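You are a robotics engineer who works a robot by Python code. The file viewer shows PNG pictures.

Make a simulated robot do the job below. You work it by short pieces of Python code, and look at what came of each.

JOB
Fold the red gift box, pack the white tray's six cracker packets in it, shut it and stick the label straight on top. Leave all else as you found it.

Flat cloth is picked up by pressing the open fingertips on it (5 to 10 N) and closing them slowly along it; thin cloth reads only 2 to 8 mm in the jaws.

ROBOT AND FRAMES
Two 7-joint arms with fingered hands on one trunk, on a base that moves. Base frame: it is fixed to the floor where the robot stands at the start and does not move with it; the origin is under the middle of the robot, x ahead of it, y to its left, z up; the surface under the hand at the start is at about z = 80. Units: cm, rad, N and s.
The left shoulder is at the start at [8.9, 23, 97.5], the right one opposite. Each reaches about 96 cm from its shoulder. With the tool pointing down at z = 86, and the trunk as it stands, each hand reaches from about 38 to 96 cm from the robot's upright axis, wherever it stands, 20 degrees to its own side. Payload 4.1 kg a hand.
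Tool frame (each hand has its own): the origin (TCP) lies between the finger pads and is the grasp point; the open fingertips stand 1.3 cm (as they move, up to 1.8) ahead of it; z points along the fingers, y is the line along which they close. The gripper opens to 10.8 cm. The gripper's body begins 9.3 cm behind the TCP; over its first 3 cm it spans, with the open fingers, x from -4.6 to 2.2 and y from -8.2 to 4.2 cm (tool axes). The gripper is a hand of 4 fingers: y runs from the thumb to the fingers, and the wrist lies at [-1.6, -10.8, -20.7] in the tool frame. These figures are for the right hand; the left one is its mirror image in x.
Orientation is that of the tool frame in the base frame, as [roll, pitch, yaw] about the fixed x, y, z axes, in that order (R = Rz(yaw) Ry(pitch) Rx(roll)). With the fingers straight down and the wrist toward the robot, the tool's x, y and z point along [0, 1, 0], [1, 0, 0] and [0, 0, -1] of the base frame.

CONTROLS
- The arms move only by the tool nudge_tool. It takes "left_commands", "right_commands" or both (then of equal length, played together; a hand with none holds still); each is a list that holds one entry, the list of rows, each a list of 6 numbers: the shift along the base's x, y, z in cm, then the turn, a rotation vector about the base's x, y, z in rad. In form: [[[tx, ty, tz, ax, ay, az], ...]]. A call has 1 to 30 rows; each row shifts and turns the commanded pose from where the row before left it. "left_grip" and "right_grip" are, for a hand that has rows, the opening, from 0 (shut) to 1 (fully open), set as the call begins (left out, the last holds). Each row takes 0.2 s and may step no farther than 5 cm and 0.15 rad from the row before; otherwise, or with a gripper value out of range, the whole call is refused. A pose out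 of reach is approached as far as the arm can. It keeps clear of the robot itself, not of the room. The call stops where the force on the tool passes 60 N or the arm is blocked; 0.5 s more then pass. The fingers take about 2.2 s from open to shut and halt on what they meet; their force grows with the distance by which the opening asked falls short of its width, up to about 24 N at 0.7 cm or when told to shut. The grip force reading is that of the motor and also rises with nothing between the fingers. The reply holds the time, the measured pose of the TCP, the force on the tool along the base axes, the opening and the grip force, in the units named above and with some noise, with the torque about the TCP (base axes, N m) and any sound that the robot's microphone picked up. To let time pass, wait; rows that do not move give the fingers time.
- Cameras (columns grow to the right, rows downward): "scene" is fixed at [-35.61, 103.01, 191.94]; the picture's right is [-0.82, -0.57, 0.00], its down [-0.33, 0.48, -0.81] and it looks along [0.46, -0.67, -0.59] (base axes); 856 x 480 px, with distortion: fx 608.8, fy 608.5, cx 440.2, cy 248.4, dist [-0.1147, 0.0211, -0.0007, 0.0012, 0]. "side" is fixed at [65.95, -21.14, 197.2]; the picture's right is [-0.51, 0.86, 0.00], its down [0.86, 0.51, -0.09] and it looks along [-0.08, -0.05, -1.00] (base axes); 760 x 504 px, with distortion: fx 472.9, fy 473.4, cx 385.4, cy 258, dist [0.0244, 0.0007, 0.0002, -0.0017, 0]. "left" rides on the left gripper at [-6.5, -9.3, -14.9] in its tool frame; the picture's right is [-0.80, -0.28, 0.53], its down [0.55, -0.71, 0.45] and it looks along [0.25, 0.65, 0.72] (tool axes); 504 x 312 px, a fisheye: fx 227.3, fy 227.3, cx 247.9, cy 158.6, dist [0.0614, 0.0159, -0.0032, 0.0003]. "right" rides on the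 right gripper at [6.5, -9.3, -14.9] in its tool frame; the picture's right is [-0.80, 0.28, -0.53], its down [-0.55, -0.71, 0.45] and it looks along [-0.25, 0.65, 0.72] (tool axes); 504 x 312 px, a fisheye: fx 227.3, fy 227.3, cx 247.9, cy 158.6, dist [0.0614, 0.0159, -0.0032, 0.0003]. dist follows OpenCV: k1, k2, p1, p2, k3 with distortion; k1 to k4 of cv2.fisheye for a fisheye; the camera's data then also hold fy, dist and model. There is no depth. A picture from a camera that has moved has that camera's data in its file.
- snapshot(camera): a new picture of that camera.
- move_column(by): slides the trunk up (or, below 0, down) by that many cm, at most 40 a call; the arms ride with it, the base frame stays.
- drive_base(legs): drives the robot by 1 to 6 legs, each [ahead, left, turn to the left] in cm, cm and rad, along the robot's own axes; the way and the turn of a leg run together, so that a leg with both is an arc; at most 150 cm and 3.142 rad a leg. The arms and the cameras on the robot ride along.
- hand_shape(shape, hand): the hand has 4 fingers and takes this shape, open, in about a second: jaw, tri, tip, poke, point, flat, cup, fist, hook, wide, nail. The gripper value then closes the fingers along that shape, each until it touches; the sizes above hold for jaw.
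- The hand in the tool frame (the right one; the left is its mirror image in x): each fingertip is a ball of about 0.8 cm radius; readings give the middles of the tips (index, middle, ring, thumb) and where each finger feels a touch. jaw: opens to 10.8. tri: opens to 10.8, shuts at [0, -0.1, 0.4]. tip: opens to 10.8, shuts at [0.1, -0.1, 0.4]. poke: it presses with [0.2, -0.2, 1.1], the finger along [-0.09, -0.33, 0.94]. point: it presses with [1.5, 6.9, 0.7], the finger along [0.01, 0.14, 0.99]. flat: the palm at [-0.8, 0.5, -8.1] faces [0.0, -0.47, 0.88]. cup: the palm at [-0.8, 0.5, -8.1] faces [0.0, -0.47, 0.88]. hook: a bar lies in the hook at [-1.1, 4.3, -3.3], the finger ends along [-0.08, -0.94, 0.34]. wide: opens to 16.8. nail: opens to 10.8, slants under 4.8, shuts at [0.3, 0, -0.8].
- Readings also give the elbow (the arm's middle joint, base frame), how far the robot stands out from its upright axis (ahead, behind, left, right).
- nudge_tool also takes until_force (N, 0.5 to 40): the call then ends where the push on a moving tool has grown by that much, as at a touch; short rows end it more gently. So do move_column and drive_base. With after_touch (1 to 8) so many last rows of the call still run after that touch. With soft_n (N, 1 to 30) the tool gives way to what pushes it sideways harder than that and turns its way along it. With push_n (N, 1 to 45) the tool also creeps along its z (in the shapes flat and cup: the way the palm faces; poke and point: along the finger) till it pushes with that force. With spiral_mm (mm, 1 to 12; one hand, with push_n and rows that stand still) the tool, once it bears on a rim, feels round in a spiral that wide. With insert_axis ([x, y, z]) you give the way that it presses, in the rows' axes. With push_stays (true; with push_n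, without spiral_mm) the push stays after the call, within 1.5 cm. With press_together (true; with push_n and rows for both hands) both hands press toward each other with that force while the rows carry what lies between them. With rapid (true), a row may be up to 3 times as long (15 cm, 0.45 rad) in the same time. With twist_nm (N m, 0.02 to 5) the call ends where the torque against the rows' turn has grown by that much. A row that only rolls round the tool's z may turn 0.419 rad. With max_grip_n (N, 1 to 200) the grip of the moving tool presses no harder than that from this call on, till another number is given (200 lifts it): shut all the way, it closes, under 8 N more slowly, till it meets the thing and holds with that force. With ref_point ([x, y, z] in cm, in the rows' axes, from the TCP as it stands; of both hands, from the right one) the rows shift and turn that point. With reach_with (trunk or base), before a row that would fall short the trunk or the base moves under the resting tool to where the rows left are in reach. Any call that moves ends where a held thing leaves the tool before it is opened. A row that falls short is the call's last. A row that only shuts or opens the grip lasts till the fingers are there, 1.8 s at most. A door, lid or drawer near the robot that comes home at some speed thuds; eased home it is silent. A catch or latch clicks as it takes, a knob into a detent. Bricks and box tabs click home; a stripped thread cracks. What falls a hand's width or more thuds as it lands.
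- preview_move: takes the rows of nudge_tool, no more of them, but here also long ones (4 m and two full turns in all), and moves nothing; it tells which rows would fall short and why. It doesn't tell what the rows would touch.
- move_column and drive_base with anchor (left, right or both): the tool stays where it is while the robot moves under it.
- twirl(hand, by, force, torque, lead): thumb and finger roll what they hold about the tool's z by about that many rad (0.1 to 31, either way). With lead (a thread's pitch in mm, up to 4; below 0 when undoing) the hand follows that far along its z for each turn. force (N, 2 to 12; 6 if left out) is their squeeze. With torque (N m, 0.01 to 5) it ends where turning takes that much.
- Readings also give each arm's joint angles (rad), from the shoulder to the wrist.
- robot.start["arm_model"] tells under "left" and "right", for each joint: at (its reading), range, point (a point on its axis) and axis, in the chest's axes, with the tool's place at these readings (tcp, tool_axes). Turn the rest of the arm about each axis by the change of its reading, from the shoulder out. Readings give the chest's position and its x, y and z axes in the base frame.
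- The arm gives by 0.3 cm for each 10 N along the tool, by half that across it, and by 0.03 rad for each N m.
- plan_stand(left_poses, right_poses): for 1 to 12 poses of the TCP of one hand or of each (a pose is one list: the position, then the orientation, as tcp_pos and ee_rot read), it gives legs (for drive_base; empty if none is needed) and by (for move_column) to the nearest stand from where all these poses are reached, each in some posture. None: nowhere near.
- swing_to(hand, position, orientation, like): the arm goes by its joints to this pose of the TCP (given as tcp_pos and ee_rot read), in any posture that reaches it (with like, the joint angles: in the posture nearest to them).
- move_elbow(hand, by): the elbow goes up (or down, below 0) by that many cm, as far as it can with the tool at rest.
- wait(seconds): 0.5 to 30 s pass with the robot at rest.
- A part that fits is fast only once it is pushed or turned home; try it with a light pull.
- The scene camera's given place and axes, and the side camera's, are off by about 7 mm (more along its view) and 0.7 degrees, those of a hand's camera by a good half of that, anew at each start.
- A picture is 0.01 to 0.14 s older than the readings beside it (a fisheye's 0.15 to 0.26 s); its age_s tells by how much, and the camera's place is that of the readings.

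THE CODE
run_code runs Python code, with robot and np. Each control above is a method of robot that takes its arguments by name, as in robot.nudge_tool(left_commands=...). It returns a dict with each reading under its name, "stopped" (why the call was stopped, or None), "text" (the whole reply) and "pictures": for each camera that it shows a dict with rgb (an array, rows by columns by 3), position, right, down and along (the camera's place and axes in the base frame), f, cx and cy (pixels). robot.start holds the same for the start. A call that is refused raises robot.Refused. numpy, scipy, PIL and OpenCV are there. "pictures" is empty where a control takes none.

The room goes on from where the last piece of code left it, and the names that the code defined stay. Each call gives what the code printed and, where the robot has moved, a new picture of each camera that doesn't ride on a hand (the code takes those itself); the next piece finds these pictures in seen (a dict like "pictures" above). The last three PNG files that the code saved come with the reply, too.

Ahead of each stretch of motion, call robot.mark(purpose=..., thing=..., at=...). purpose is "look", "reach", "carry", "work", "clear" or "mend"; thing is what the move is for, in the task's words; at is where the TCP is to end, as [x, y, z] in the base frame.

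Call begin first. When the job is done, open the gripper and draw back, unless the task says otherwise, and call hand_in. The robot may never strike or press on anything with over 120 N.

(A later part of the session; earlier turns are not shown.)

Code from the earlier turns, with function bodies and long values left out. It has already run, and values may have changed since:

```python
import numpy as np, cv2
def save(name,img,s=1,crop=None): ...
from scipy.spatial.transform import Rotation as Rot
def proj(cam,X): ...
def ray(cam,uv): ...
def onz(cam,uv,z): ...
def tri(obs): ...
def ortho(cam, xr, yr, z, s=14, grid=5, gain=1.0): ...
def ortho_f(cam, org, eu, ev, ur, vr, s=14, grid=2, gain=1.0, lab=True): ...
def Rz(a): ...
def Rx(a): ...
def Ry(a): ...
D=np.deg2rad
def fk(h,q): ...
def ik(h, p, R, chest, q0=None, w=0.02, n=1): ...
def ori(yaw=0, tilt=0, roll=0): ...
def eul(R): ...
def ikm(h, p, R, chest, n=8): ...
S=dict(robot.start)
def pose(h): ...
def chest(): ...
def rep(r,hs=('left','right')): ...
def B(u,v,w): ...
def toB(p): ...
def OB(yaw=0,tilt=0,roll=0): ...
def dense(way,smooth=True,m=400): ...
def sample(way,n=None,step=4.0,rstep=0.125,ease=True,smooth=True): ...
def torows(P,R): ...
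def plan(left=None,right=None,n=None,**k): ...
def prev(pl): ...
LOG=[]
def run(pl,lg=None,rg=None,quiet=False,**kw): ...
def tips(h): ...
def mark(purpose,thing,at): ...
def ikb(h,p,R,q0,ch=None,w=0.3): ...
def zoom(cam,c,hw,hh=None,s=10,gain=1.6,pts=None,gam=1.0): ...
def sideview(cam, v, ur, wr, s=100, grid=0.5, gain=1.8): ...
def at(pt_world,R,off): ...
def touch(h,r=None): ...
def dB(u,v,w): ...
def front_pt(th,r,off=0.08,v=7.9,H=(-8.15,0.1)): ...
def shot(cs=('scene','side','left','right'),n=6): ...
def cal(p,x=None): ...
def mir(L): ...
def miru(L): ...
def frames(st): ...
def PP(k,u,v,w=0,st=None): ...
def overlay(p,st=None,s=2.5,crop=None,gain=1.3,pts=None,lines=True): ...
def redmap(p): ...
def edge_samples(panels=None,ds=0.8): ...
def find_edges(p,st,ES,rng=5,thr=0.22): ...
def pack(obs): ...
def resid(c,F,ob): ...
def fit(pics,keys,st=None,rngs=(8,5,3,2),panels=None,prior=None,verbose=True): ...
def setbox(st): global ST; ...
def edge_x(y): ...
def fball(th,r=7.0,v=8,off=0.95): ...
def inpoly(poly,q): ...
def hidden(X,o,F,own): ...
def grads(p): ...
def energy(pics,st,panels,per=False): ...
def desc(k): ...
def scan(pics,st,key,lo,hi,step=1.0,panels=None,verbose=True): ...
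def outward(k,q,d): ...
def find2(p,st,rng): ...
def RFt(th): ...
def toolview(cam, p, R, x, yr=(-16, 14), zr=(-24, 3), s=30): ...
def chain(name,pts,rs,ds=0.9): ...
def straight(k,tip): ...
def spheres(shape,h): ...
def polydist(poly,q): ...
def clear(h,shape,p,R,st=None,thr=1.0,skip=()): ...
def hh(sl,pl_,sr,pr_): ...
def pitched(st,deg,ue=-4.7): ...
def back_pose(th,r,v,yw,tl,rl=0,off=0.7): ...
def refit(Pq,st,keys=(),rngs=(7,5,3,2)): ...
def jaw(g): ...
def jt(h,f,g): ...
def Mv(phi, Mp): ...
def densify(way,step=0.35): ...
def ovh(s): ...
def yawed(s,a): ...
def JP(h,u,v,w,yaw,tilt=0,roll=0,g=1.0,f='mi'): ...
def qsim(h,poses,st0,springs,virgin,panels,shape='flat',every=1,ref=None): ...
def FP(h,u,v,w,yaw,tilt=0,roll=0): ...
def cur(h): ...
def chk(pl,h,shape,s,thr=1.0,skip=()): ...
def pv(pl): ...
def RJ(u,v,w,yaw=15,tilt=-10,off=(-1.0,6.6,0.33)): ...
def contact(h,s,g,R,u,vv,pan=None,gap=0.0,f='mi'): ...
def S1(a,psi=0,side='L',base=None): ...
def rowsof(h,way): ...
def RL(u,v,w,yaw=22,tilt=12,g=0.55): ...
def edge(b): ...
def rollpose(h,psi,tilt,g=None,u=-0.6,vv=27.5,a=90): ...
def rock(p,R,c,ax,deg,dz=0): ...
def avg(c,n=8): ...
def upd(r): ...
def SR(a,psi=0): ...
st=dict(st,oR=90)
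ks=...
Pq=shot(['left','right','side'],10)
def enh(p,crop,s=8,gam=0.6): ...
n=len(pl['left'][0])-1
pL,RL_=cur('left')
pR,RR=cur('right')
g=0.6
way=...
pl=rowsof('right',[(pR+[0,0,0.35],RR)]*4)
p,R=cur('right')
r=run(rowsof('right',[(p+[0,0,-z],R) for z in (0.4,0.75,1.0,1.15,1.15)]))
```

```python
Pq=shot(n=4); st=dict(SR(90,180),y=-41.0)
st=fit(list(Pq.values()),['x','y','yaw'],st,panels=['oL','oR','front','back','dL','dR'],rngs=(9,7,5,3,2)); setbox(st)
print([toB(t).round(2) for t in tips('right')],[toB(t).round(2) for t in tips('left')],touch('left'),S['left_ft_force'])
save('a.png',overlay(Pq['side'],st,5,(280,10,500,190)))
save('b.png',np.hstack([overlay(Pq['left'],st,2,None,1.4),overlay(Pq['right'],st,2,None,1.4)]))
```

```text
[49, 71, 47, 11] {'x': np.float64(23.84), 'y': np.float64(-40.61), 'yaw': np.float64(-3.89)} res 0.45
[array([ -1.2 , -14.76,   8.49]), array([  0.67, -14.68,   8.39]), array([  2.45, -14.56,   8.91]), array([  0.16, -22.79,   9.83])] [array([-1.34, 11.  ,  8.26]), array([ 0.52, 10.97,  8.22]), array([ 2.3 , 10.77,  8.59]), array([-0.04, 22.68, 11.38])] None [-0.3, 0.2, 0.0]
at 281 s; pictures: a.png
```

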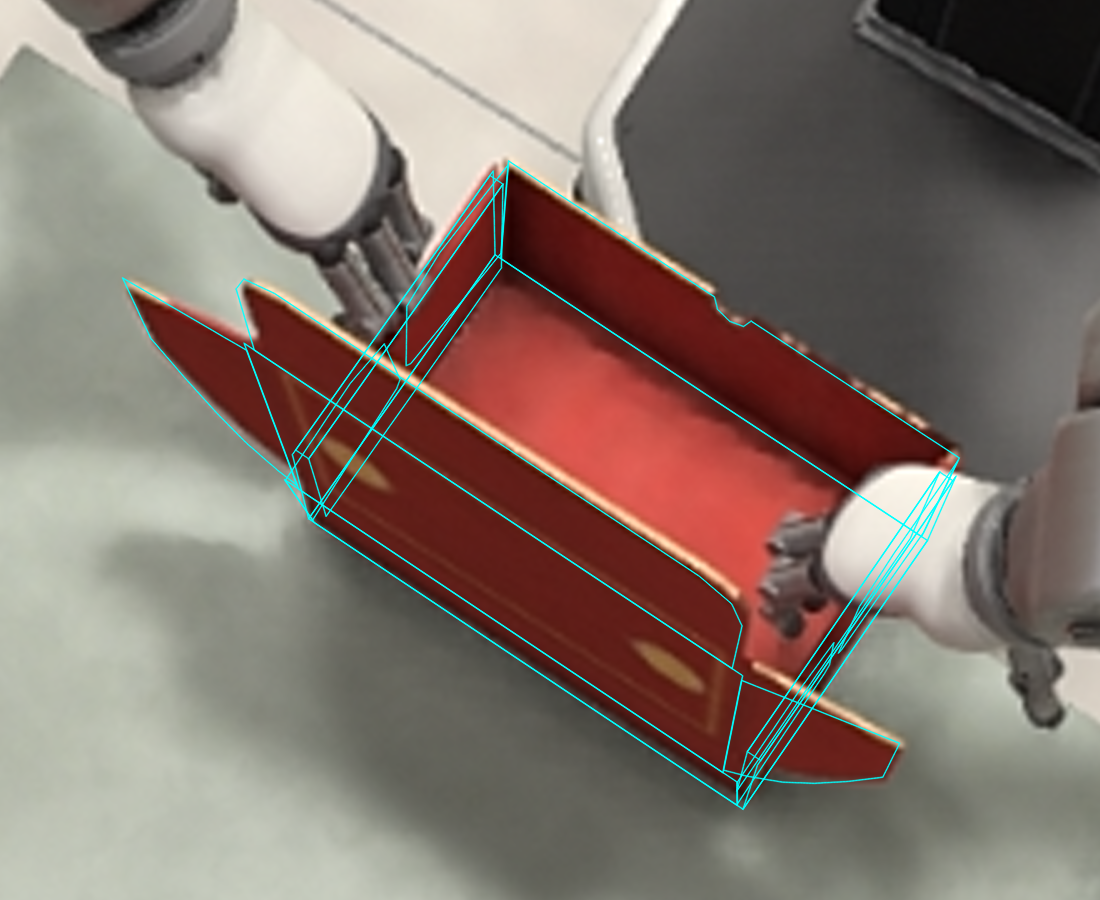

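View /workdir/runs/start0/b.png

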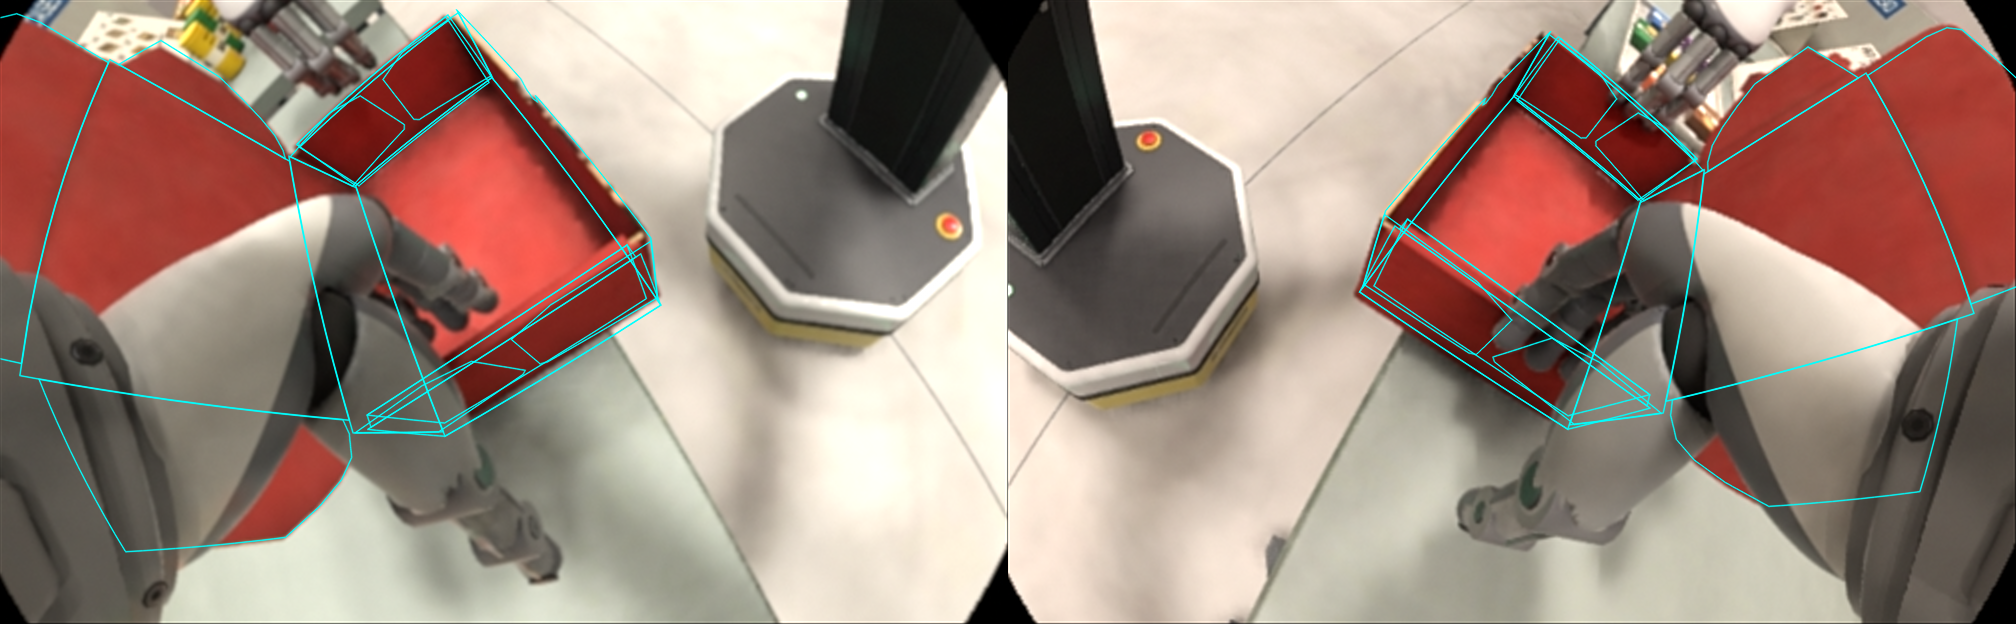

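```python
lP=(B(-0.3,13.0,4.6),OB(-90,0,0))
wR=[JP('right',0.6,14.5,9.6,-90,-8,0,0.6),JP('right',0.6,12.9,9.55,-90,-8,0,0.6)]
pl=plan(left=[(B(-0.3,14.6,8.0),OB(-90,-7,0)),lP],right=wR,n=7); chk(pl,'left',jaw(0.7),st,0.8)
for h in pl: P,R=pl[h]; pl[h]=(np.vstack([P]+[P[-1:]]*7),Rot.from_matrix(np.concatenate([R.as_matrix()]+[R[-1].as_matrix()[None]]*7)))
mark('reach','red gift box: left wall',lP[0])
r=run(pl,lg=0.0); print(touch('left'))
p,R=cur('right')
mark('work','red gift box: press the top of the right wall down',p+[0,0,-1.2])
r=run(rowsof('right',[(p+[0,0,-z],R) for z in (0.4,0.75,1.0,1.15,1.15)])); print(toB(tips('right')[1]).round(2),touch('right'),S['left_opening'],touch('left'))
```

```text
0 miT-sL -0.2, miT-iL -0.2, ixT-sL -0.2, ixT-iL -0.2, miT-oL 0.2, riT-sL 0.2, riT-iL 0.2, ixT-oL 0.2, riT-eBL 0.5, riT-oL 0.5, ixT-eFL 0.6, miT-eBL 0.7
  1 miT-sL -0.2, miT-iL -0.2, ixT-sL -0.2, ixT-iL -0.2, riT-sL 0.2, riT-iL 0.2, miT-oL 0.4, ixT-oL 0.5, riT-eBL 0.6, miT-eBL 0.7, ixT-eFL 0.7, riT-oL 0.7
  2 miT-sL 0.3, miT-iL 0.3, ixT-sL 0.3, ixT-iL 0.3, riT-sL 0.4, riT-iL 0.4
t 283.8 stopped: None
  left [24.24, -27.67, 84.6] [3.14, 0.004, -0.07] F [0.0, -0.6, 0.4] op 5.07 0.0 q [0.86, 0.932, -0.99, 1.887, 1.618, -1.045, -0.703]
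  right [22.23, -57.35, 90.65] [-2.992, -0.004, 3.076] F [-0.3, -0.7, -1.3] op 6.41 0.0 q [0.733, 0.831, -0.682, 2.068, 1.375, -1.433, -0.38]
  | left_mean force: [0.03, -0.21, -0.02] | right_mean force: [-0.21, -0.05, -0.02] | left joints allow a turn about the tool's z of: [2.793, -2.269] | right joints allow a turn about the tool's z of: [1.745, -3.142]
None
t 285.3 stopped: None
  right [22.05, -57.17, 89.96] [-3.008, -0.003, 3.078] F [-1.1, -0.9, 10.7] op 6.35 0.0 q [0.719, 0.826, -0.682, 2.058, 1.372, -1.415, -0.398]
  | right_touch: [[0.77, 4.14, 1.25], [-1.49, 4.09, 1.19], -, -] | right joints allow a turn about the tool's z of: [1.745, -3.142]
[  0.33 -12.64   8.95] [[-1.45, -12.71, 8.17], [0.81, -12.74, 8.23], None, None] 3.83 None
at 285 s; pictures: scene, side
```

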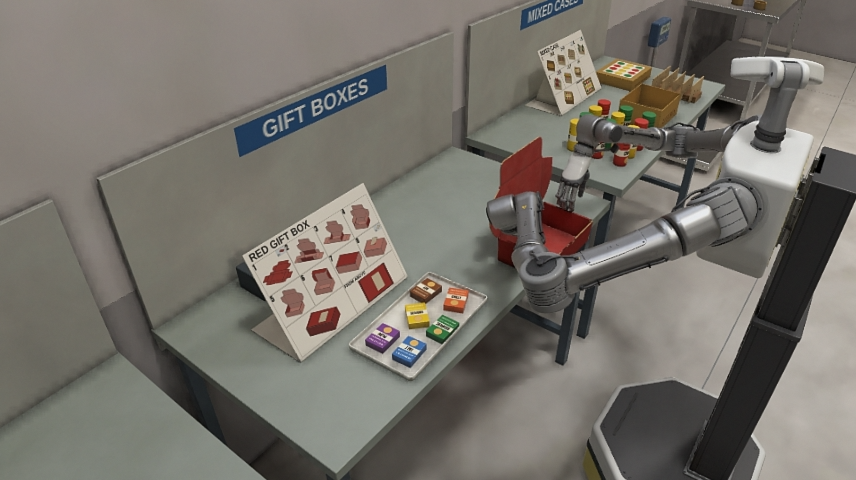

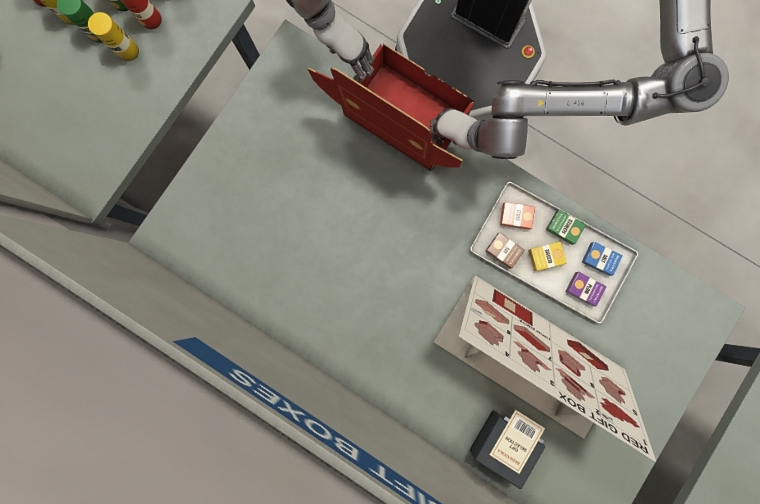

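```python
for L in LOG:
    if 'heard' in L: print(L['time'],L['heard'])
Pq=shot(n=10)
st=fit(list(Pq.values()),['x','y','yaw'],st,panels=['oL','oR','front','back','dL','dR'],rngs=(5,3,2)); setbox(st)
for k,lo,hi in (('front',75,95),('back',75,95),('oR',80,100),('oL',80,100)): scan(list(Pq.values()),st,k,lo,hi,1.0)
print(touch('right'))
save('a.png',enh(Pq['left'],(130,0,270,120),8))
save('b.png',enh(Pq['right'],(170,0,370,230),5))
```

```text
274.1 click, click
[37, 67, 39, 19] {'x': np.float64(23.78), 'y': np.float64(-40.34), 'yaw': np.float64(-4.22)} res 0.62
front best 85.0 per cam {'scene': np.float64(81.0), 'side': np.float64(83.0), 'left': np.float64(85.0), 'right': np.float64(85.0)}
back best 81.0 per cam {'scene': np.float64(81.0), 'side': np.float64(75.0), 'left': np.float64(80.0), 'right': np.float64(81.0)}
oR best 89.0 per cam {'scene': np.float64(89.0), 'side': np.float64(93.0), 'left': np.float64(89.0), 'right': np.float64(88.0)}
oL best 92.0 per cam {'scene': np.float64(90.0), 'side': np.float64(89.0), 'left': np.float64(92.0), 'right': np.float64(93.0)}
[[-1.3, -12.98, 8.17], [0.96, -13.0, 8.23], None, None]
at 286 s; pictures: a.png, b.png
```

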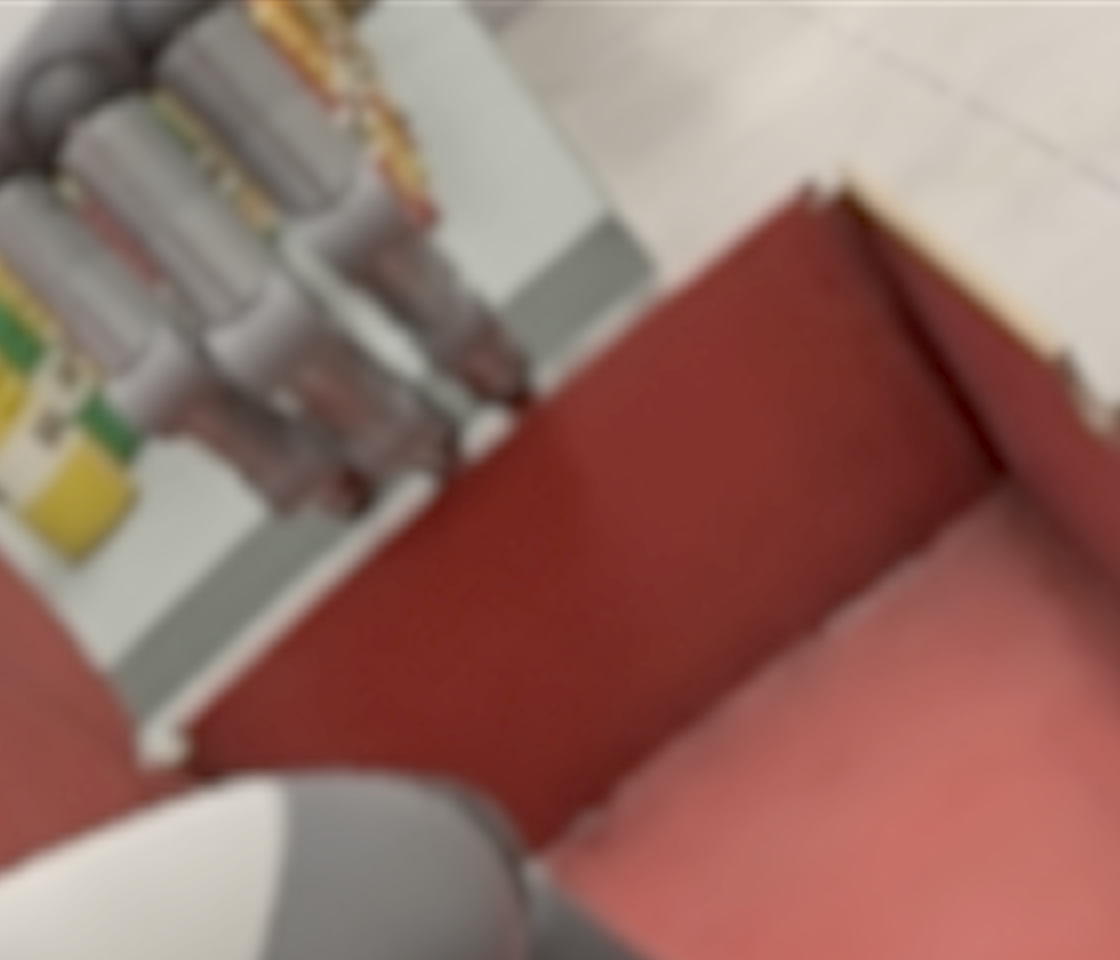

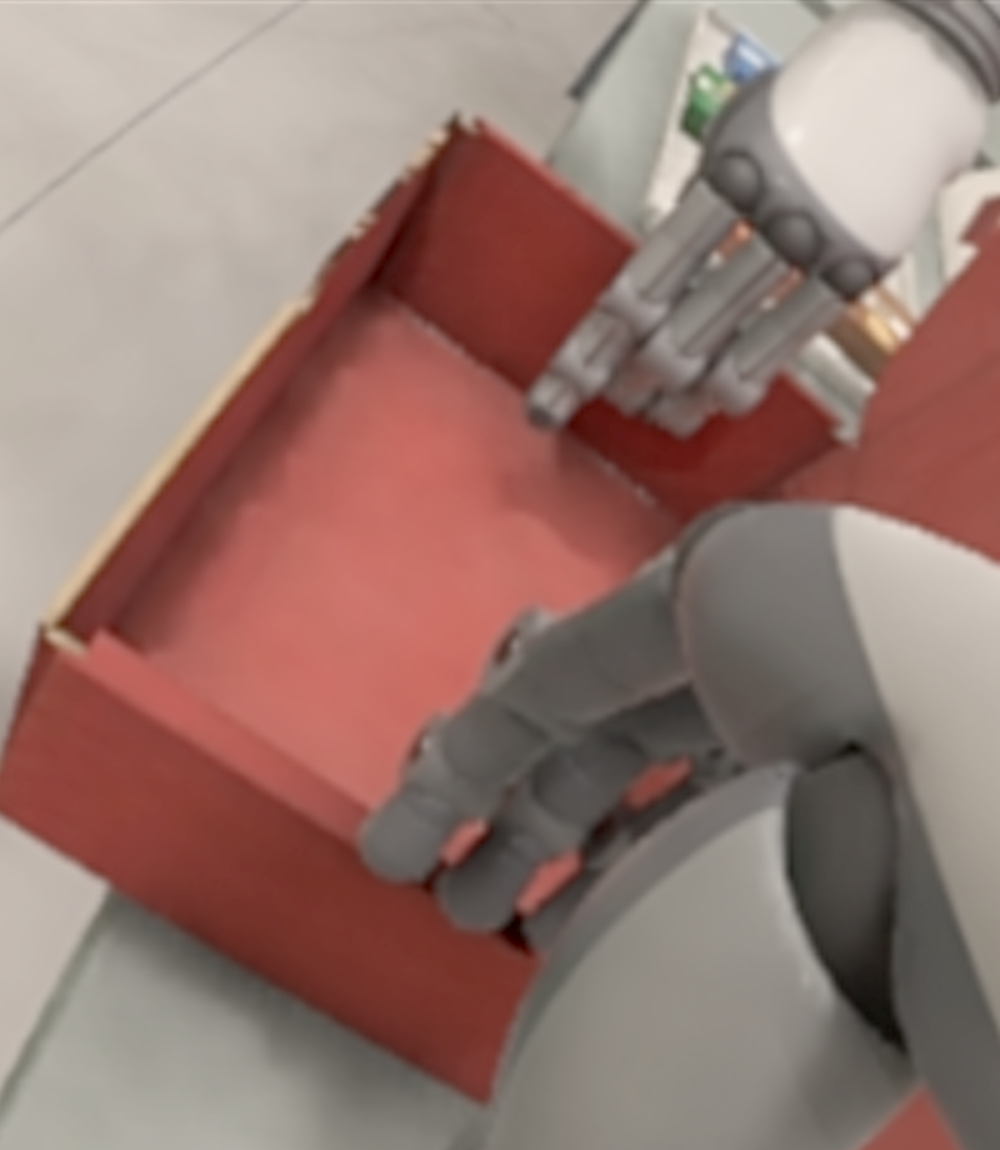

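```python
p,R=cur('right'); d=B(0,0.62,0)-B(0,0,0)
mark('work','red gift box: press the inner edge of the right wall down',p+d+[0,0,-0.2])
r=run(rowsof('right',[(p+[0,0,0.8],R),(p+d+[0,0,0.85],R),(p+d+[0,0,0.45],R),(p+d+[0,0,0.1],R),(p+d+[0,0,-0.2],R),(p+d+[0,0,-0.2],R)])); print(toB(tips('right')[1]).round(2),touch('right'),S['left_opening'],touch('left'),S['left_ft_force'],S['left_fingertips'])
```

```text
t 287.6 stopped: None
  right [22.22, -56.62, 89.17] [-2.991, -0.004, 3.079] F [-0.4, 0.5, -0.5] op 6.45 0.1 q [0.724, 0.81, -0.705, 2.053, 1.346, -1.417, -0.386]
  | left_touch: [-, [0.74, 1.1, 0.33], -, [-0.1, 0.3, 0.03]] | right joints allow a turn about the tool's z of: [1.745, -3.142]
[  0.61 -12.37   8.09] None 3.37 [None, [0.38, 11.58, 4.28], None, [-0.46, 12.38, 4.58]] [0.4, -0.1, -0.1] [[-0.76, 3.79, 0.81], [1.01, 1.53, 0.43], [2.81, 3.01, 0.05], [-0.15, -0.23, 0.05]]
at 288 s; pictures: scene, side
```

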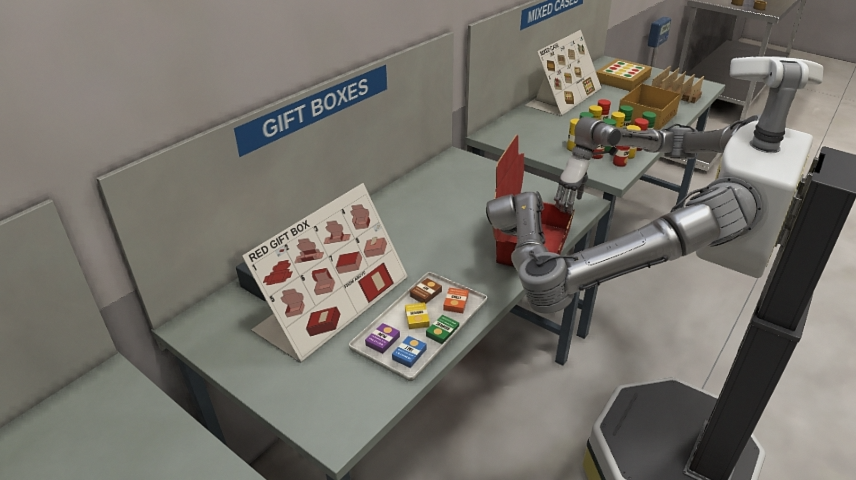

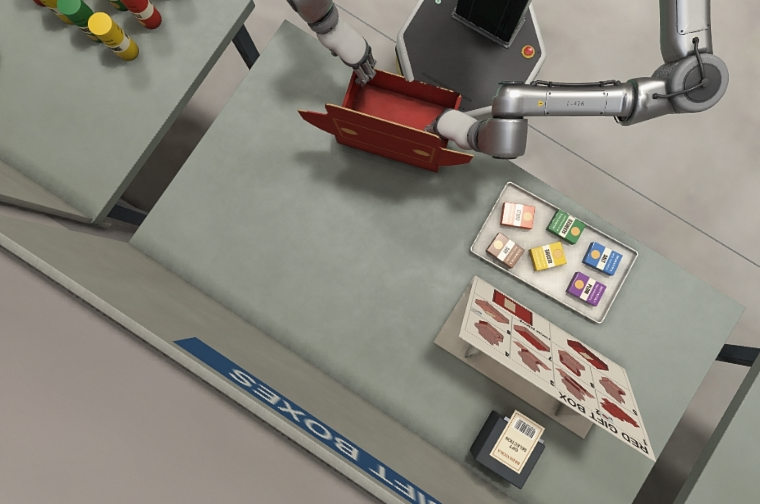

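```python
p,R=cur('right')
mark('mend','red gift box: let the left grip settle',p+[0,0,2])
pl=rowsof('right',[(p+[0,0,z],R) for z in (1.0,2.0,2.0,2.0,2.0,2.0,2.0,2.0)]); pl.update(rowsof('left',[cur('left')]*8))
r=run(pl,lg=0.0); print(S['left_fingertips'],S.get('left_touch'))
Pq=shot(n=4)
best=None
for y0 in (-4,2,8,13):
    c=pose('left')[0][:2]+Rz(D(y0))[:2,:2]@np.array([0.3,-13.3])
    s=dict(st,x=c[0],y=c[1],yaw=y0); e=np.sum(energy([Pq['side'],Pq['scene']],s,['front','lid','dL','dR','tuck','oR'],True)); print(y0,round(float(e),2))
save('a.png',overlay(Pq['side'],st,5,(280,10,500,190),lines=False))
```

```text
t 289.7 stopped: None
  right [21.99, -56.83, 91.22] [-2.991, -0.004, 3.079] F [0.1, -0.3, 0.0] op 6.45 0.0 q [0.745, 0.817, -0.672, 2.073, 1.377, -1.452, -0.363]
  left [24.33, -27.6, 84.64] [3.138, 0.003, -0.07] F [0.2, -0.1, -1.2] op 3.36 23.7 q [0.86, 0.932, -0.988, 1.888, 1.618, -1.045, -0.703]
  | left_mean force: [0.14, -0.27, 0.14] | left_touch: [-, [0.71, 0.96, 0.45], -, [0.02, 0.32, 0.0]] | right_mean force: [0.04, -0.24, -0.1] | left joints allow a turn about the tool's z of: [2.793, -2.269] | right joints allow a turn about the tool's z of: [1.745, -3.142]
[[-0.76, 3.79, 0.81], [0.91, 1.39, 0.29], [2.81, 3.01, 0.05], [-0.17, -0.11, 0.03]] [None, [0.71, 0.96, 0.45], None, [0.02, 0.32, 0.0]]
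-4 144.44
2 141.09
8 146.4
13 162.22
at 290 s; pictures: scene, side, a.png
```

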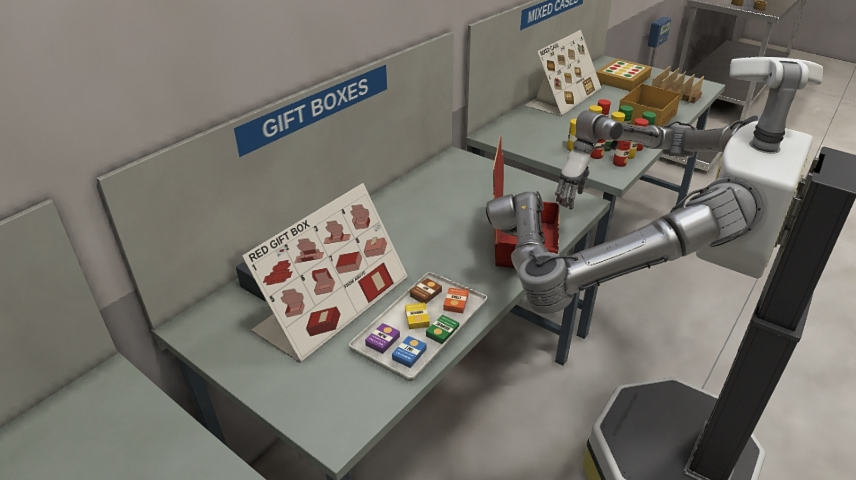

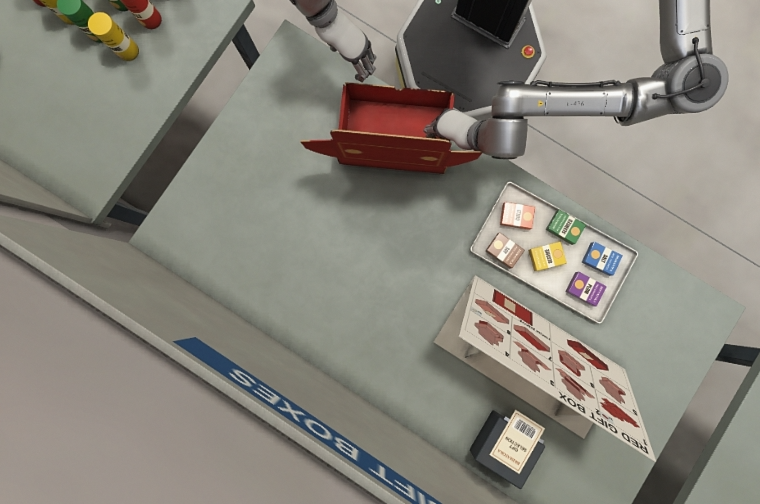

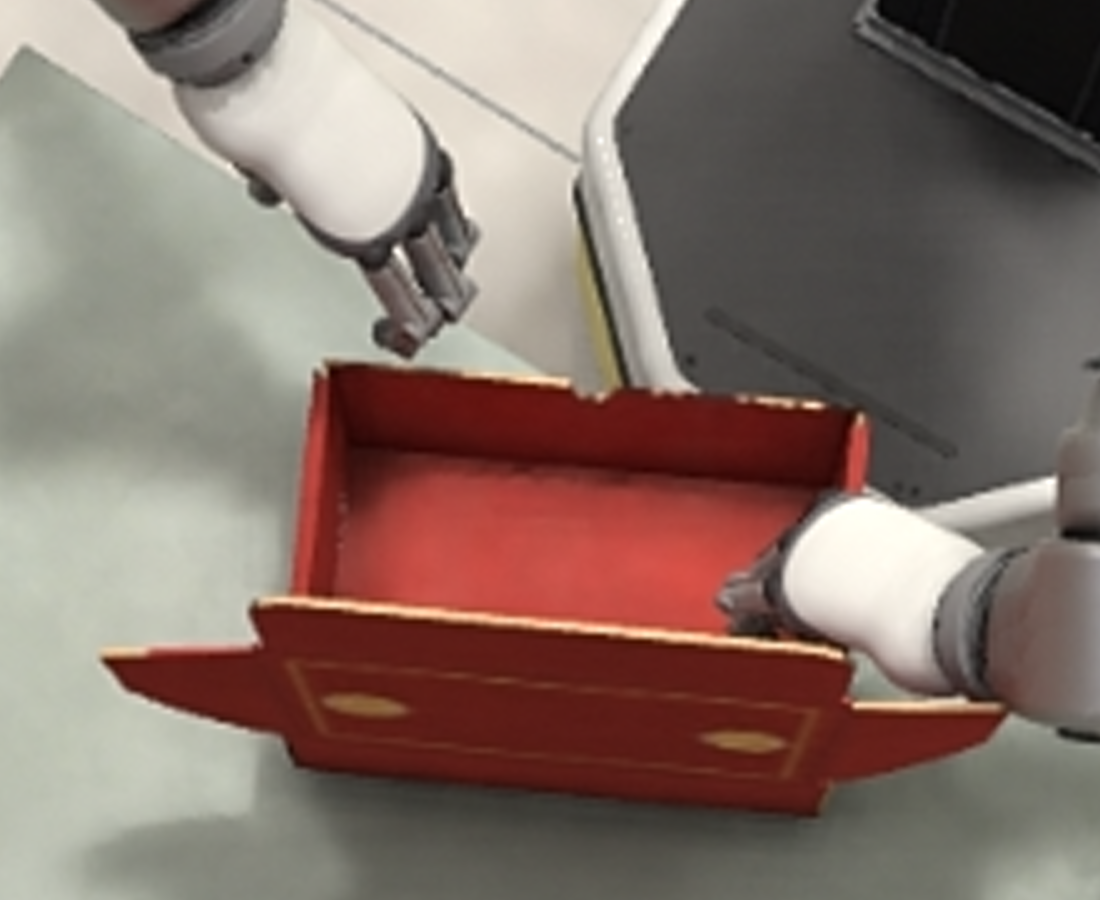

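```python
c=pose('left')[0][:2]+Rz(D(25))[:2,:2]@np.array([0.3,-13.5])
st=dict(st,x=c[0],y=c[1],yaw=25)
st=fit(list(Pq.values()),['x','y','yaw'],st,panels=['oL','oR','front','back','dL','dR','tuck'],rngs=(12,9,7,5,3,2)); setbox(st)
print(touch('left'),clear('left',jaw(0.1),*pose('left'),st,3,skip=('iL','oL','eFL','eBL','sL')))
def carried(h,s0,x,y,yaw,dz=0):
    p,R=cur(h); Q=Rz(D(yaw-s0['yaw'])); c0=np.array([s0['x'],s0['y'],0]); return (np.array([x,y,dz])+Q@(p-c0),Q@R)
w=carried('left',st,33.0,-40.0,-2.5)
print(w[0],eul(w[1])); pv(plan(left=[w],step=2.0,rstep=0.05))
save('a.png',overlay(Pq['side'],st,5,(280,10,500,190)))
```

```text
[85, 73, 29, 30] {'x': np.float64(29.61), 'y': np.float64(-40.32), 'yaw': np.float64(24.18)} res 0.79
[None, [0.56, 12.58, 4.19], None, [0.25, 13.47, 4.64]] wrist1-dL -1.1, palm0-dL 1.4
[ 34.05737365 -26.32576064  84.6       ] [3.141592653589793, 0.0, -0.5336096441218781]
12 rows: every row is in reach
left fingertips at the last pose, as now bent (base frame): [[31.3, -29.2, 83.8], [34.1, -28.0, 84.3], [34.8, -30.3, 84.6], [33.8, -26.1, 84.6]]
at 290 s; pictures: scene, side, a.png
```

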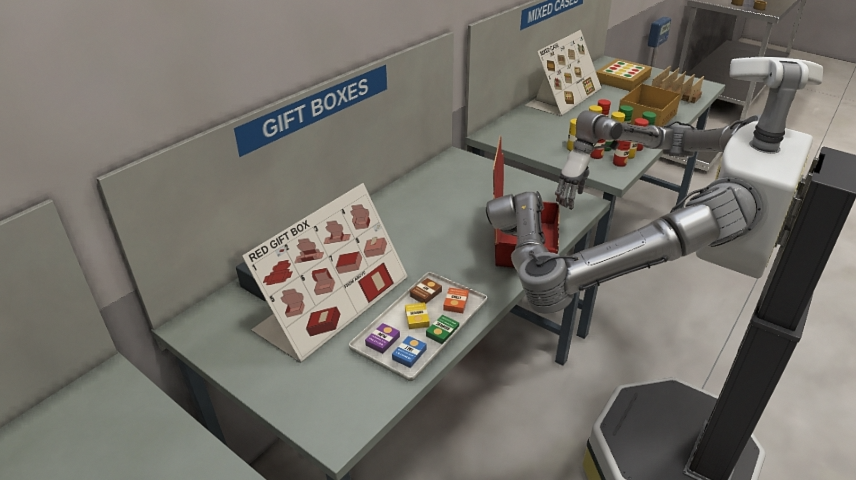

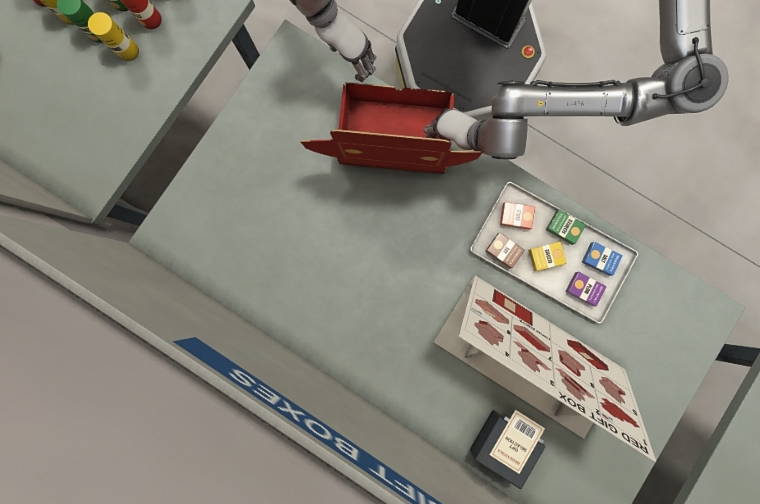

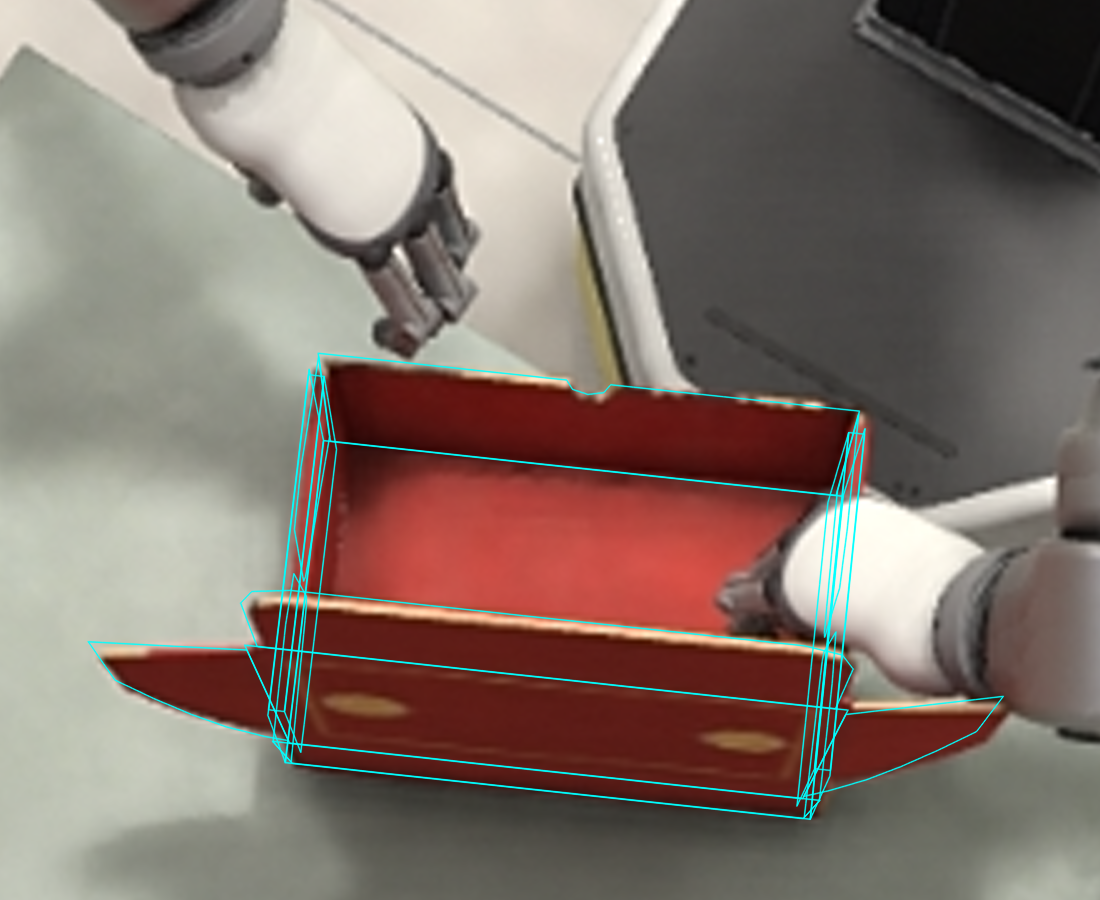

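```python
Pq=shot(['side','scene'],10)
cs=cal(Pq['side']); cc=cal(Pq['scene'])
a=ortho(cs,(21,49),(-13,30),82.6,s=26); b=ortho(cc,(21,49),(-13,30),82.6,s=26)
save('a.png',a); save('b.png',b)
q0=np.array([0.9,0.5,-0.6,1.2,0.5,-1.3,1.5])
for nm,x,y in (('brown',40.9,-2),('orange',31.8,-3.5),('yellow',37,7.5),('green',28,8),('purple',38.8,20),('blue',30.3,19.5)):
    out=[]
    for yaw in (90,45,-45,-90):
        best=None
        for q5,q6,q7 in ((0.5,-1.3,1.5),(1.5,-1,-1),(-2,1,0),(0,-1.3,2.5)):
            q,e,m,J=ikb('left',[x,y,82],ori(yaw,0,0),np.r_[q0[:4],q5,q6,q7])
            if best is None or e<best[0]-0.05: best=(e,m,q)
        out.append((yaw,round(float(best[0]),1),round(float(best[1]),2),best[2][4:].round(1).tolist()))
    print(nm,out)
```

```text
brown [(90, 0.0, 0.45, [1.1, -1.6, 2.4]), (45, 0.0, 0.71, [0.6, -1.3, 1.7]), (-45, 0.0, 1.01, [1.5, -1.0, -0.6]), (-90, 0.6, 0.34, [1.6, -1.6, -1.8])]
orange [(90, 0.0, 0.35, [1.1, -1.6, 2.7]), (45, 0.0, 0.6, [0.5, -1.4, 1.9]), (-45, 0.0, 0.83, [1.4, -0.8, -0.3]), (-90, 0.0, 0.69, [1.9, -1.3, -1.3])]
yellow [(90, 0.0, 0.49, [1.0, -1.5, 2.3]), (45, 0.0, 0.73, [0.5, -1.3, 1.5]), (-45, 0.0, 0.92, [1.6, -1.1, -0.8]), (-90, 1.0, 0.33, [1.6, -1.6, -1.9])]
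green [(90, 0.0, 0.43, [0.9, -1.6, 2.5]), (45, 0.0, 0.66, [0.5, -1.3, 1.7]), (-45, 0.0, 0.96, [1.6, -1.0, -0.7]), (-90, 0.0, 0.57, [2.0, -1.4, -1.6])]
purple [(90, 0.0, 0.57, [0.7, -1.4, 1.9]), (45, 0.0, 0.96, [0.6, -1.0, 1.2]), (-45, 1.6, 0.33, [1.6, -1.2, -1.4]), (-90, 6.4, 0.33, [1.6, -1.5, -2.0])]
blue [(90, 0.0, 0.54, [0.8, -1.5, 2.2]), (45, 0.0, 0.82, [0.5, -1.2, 1.2]), (-45, 0.0, 0.79, [1.7, -1.2, -1.1]), (-90, 2.0, 0.33, [1.6, -1.7, -2.0])]
at 290 s; pictures: a.png, b.png
```

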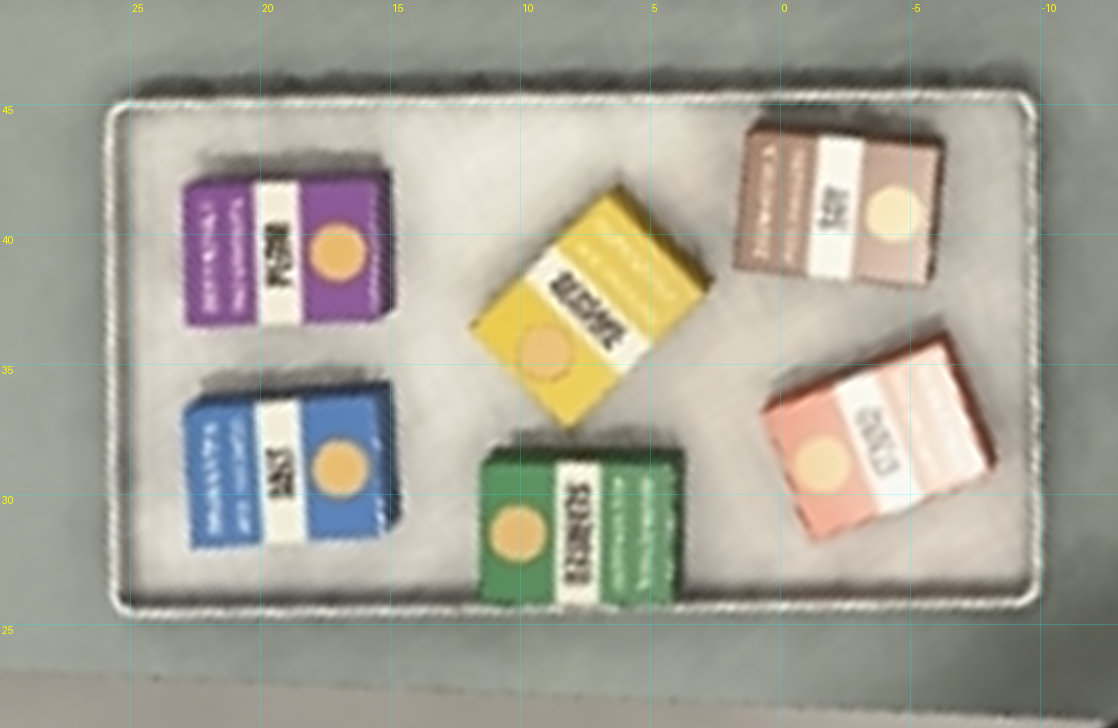

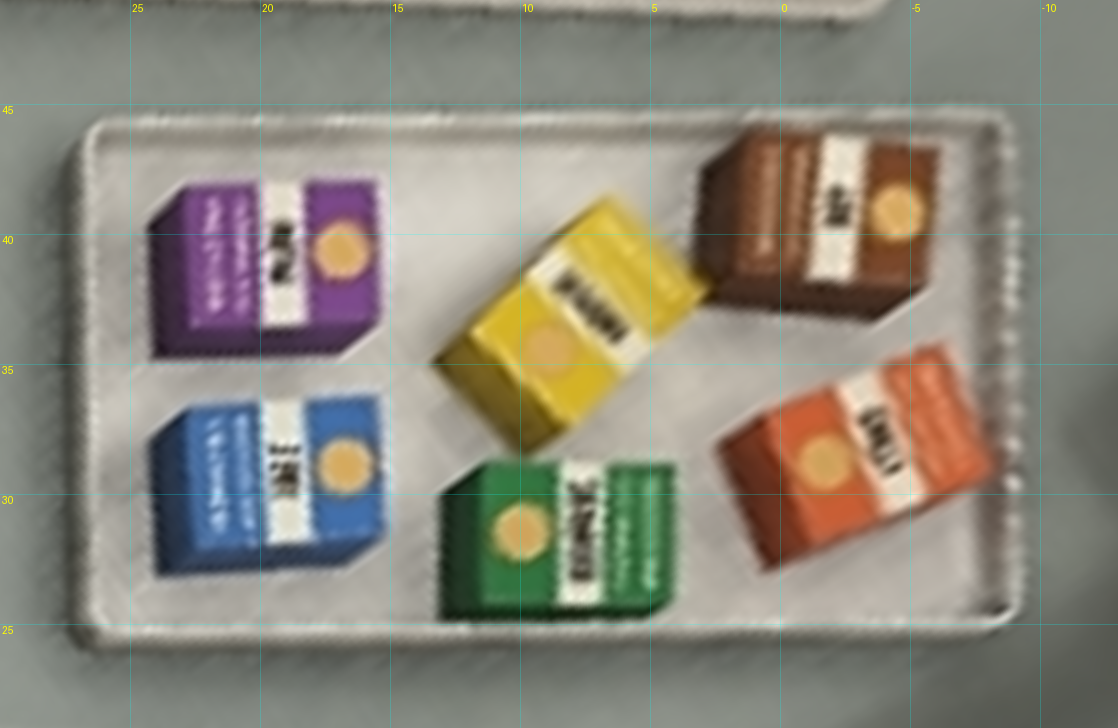

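```python
st=dict(st,yaw=25.3,x=29.7,y=-40.0)
w=carried('left',st,33.0,-41.0,-2.0)
sT=dict(st,x=33.0,y=-41.0,yaw=-2.0); setbox(sT)
wR=JP('right',0.3,13.5,11.5,-90,-8,0,0.6)
pl=plan(left=[w],right=[wR],step=2.0,rstep=0.05)
mark('carry','red gift box: slide it square onto the table',w[0])
r=run(pl); print(S['left_fingertips'],S.get('left_touch'))
Pq=shot(n=4)
st=fit(list(Pq.values()),['x','y','yaw'],sT,panels=['oL','oR','front','back','dL','dR','tuck'],rngs=(12,9,7,5,3,2)); setbox(st); print(touch('left'))
save('a.png',overlay(Pq['side'],st,5,(260,40,480,220)))
save('b.png',np.hstack([overlay(Pq['left'],st,2,None,1.4),overlay(Pq['right'],st,2,None,1.4)]))
```

```text
t 293.3 stopped: None
  left [33.98, -27.49, 84.59] [3.135, 0.002, -0.539] F [0.5, -0.4, 0.0] op 3.42 24.4 q [1.089, 0.644, -0.979, 1.215, 1.869, -1.468, -1.442]
  right [31.6, -58.46, 92.47] [-2.991, -0.001, 3.106] F [-0.8, -0.5, 0.0] op 6.45 0.0 q [0.902, 0.745, -0.675, 1.717, 1.459, -1.482, -0.6]
  | left_touch: [-, [0.54, 0.98, 0.61], -, [-0.01, 0.13, -0.04]] | left joints allow a turn about the tool's z of: [1.745, -4.014] | right joints allow a turn about the tool's z of: [1.92, -2.618]
[[-0.76, 3.79, 0.81], [0.87, 1.33, 0.31], [2.78, 2.8, -0.04], [-0.19, -0.26, -0.06]] [None, [0.54, 0.98, 0.61], None, [-0.01, 0.13, -0.04]]
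[88, 76, 14, 35] {'x': np.float64(33.42), 'y': np.float64(-41.09), 'yaw': np.float64(-1.34)} res 0.62
[None, [0.23, 12.49, 3.99], None, [0.17, 13.5, 4.63]]
at 293 s; pictures: scene, side, a.png
```

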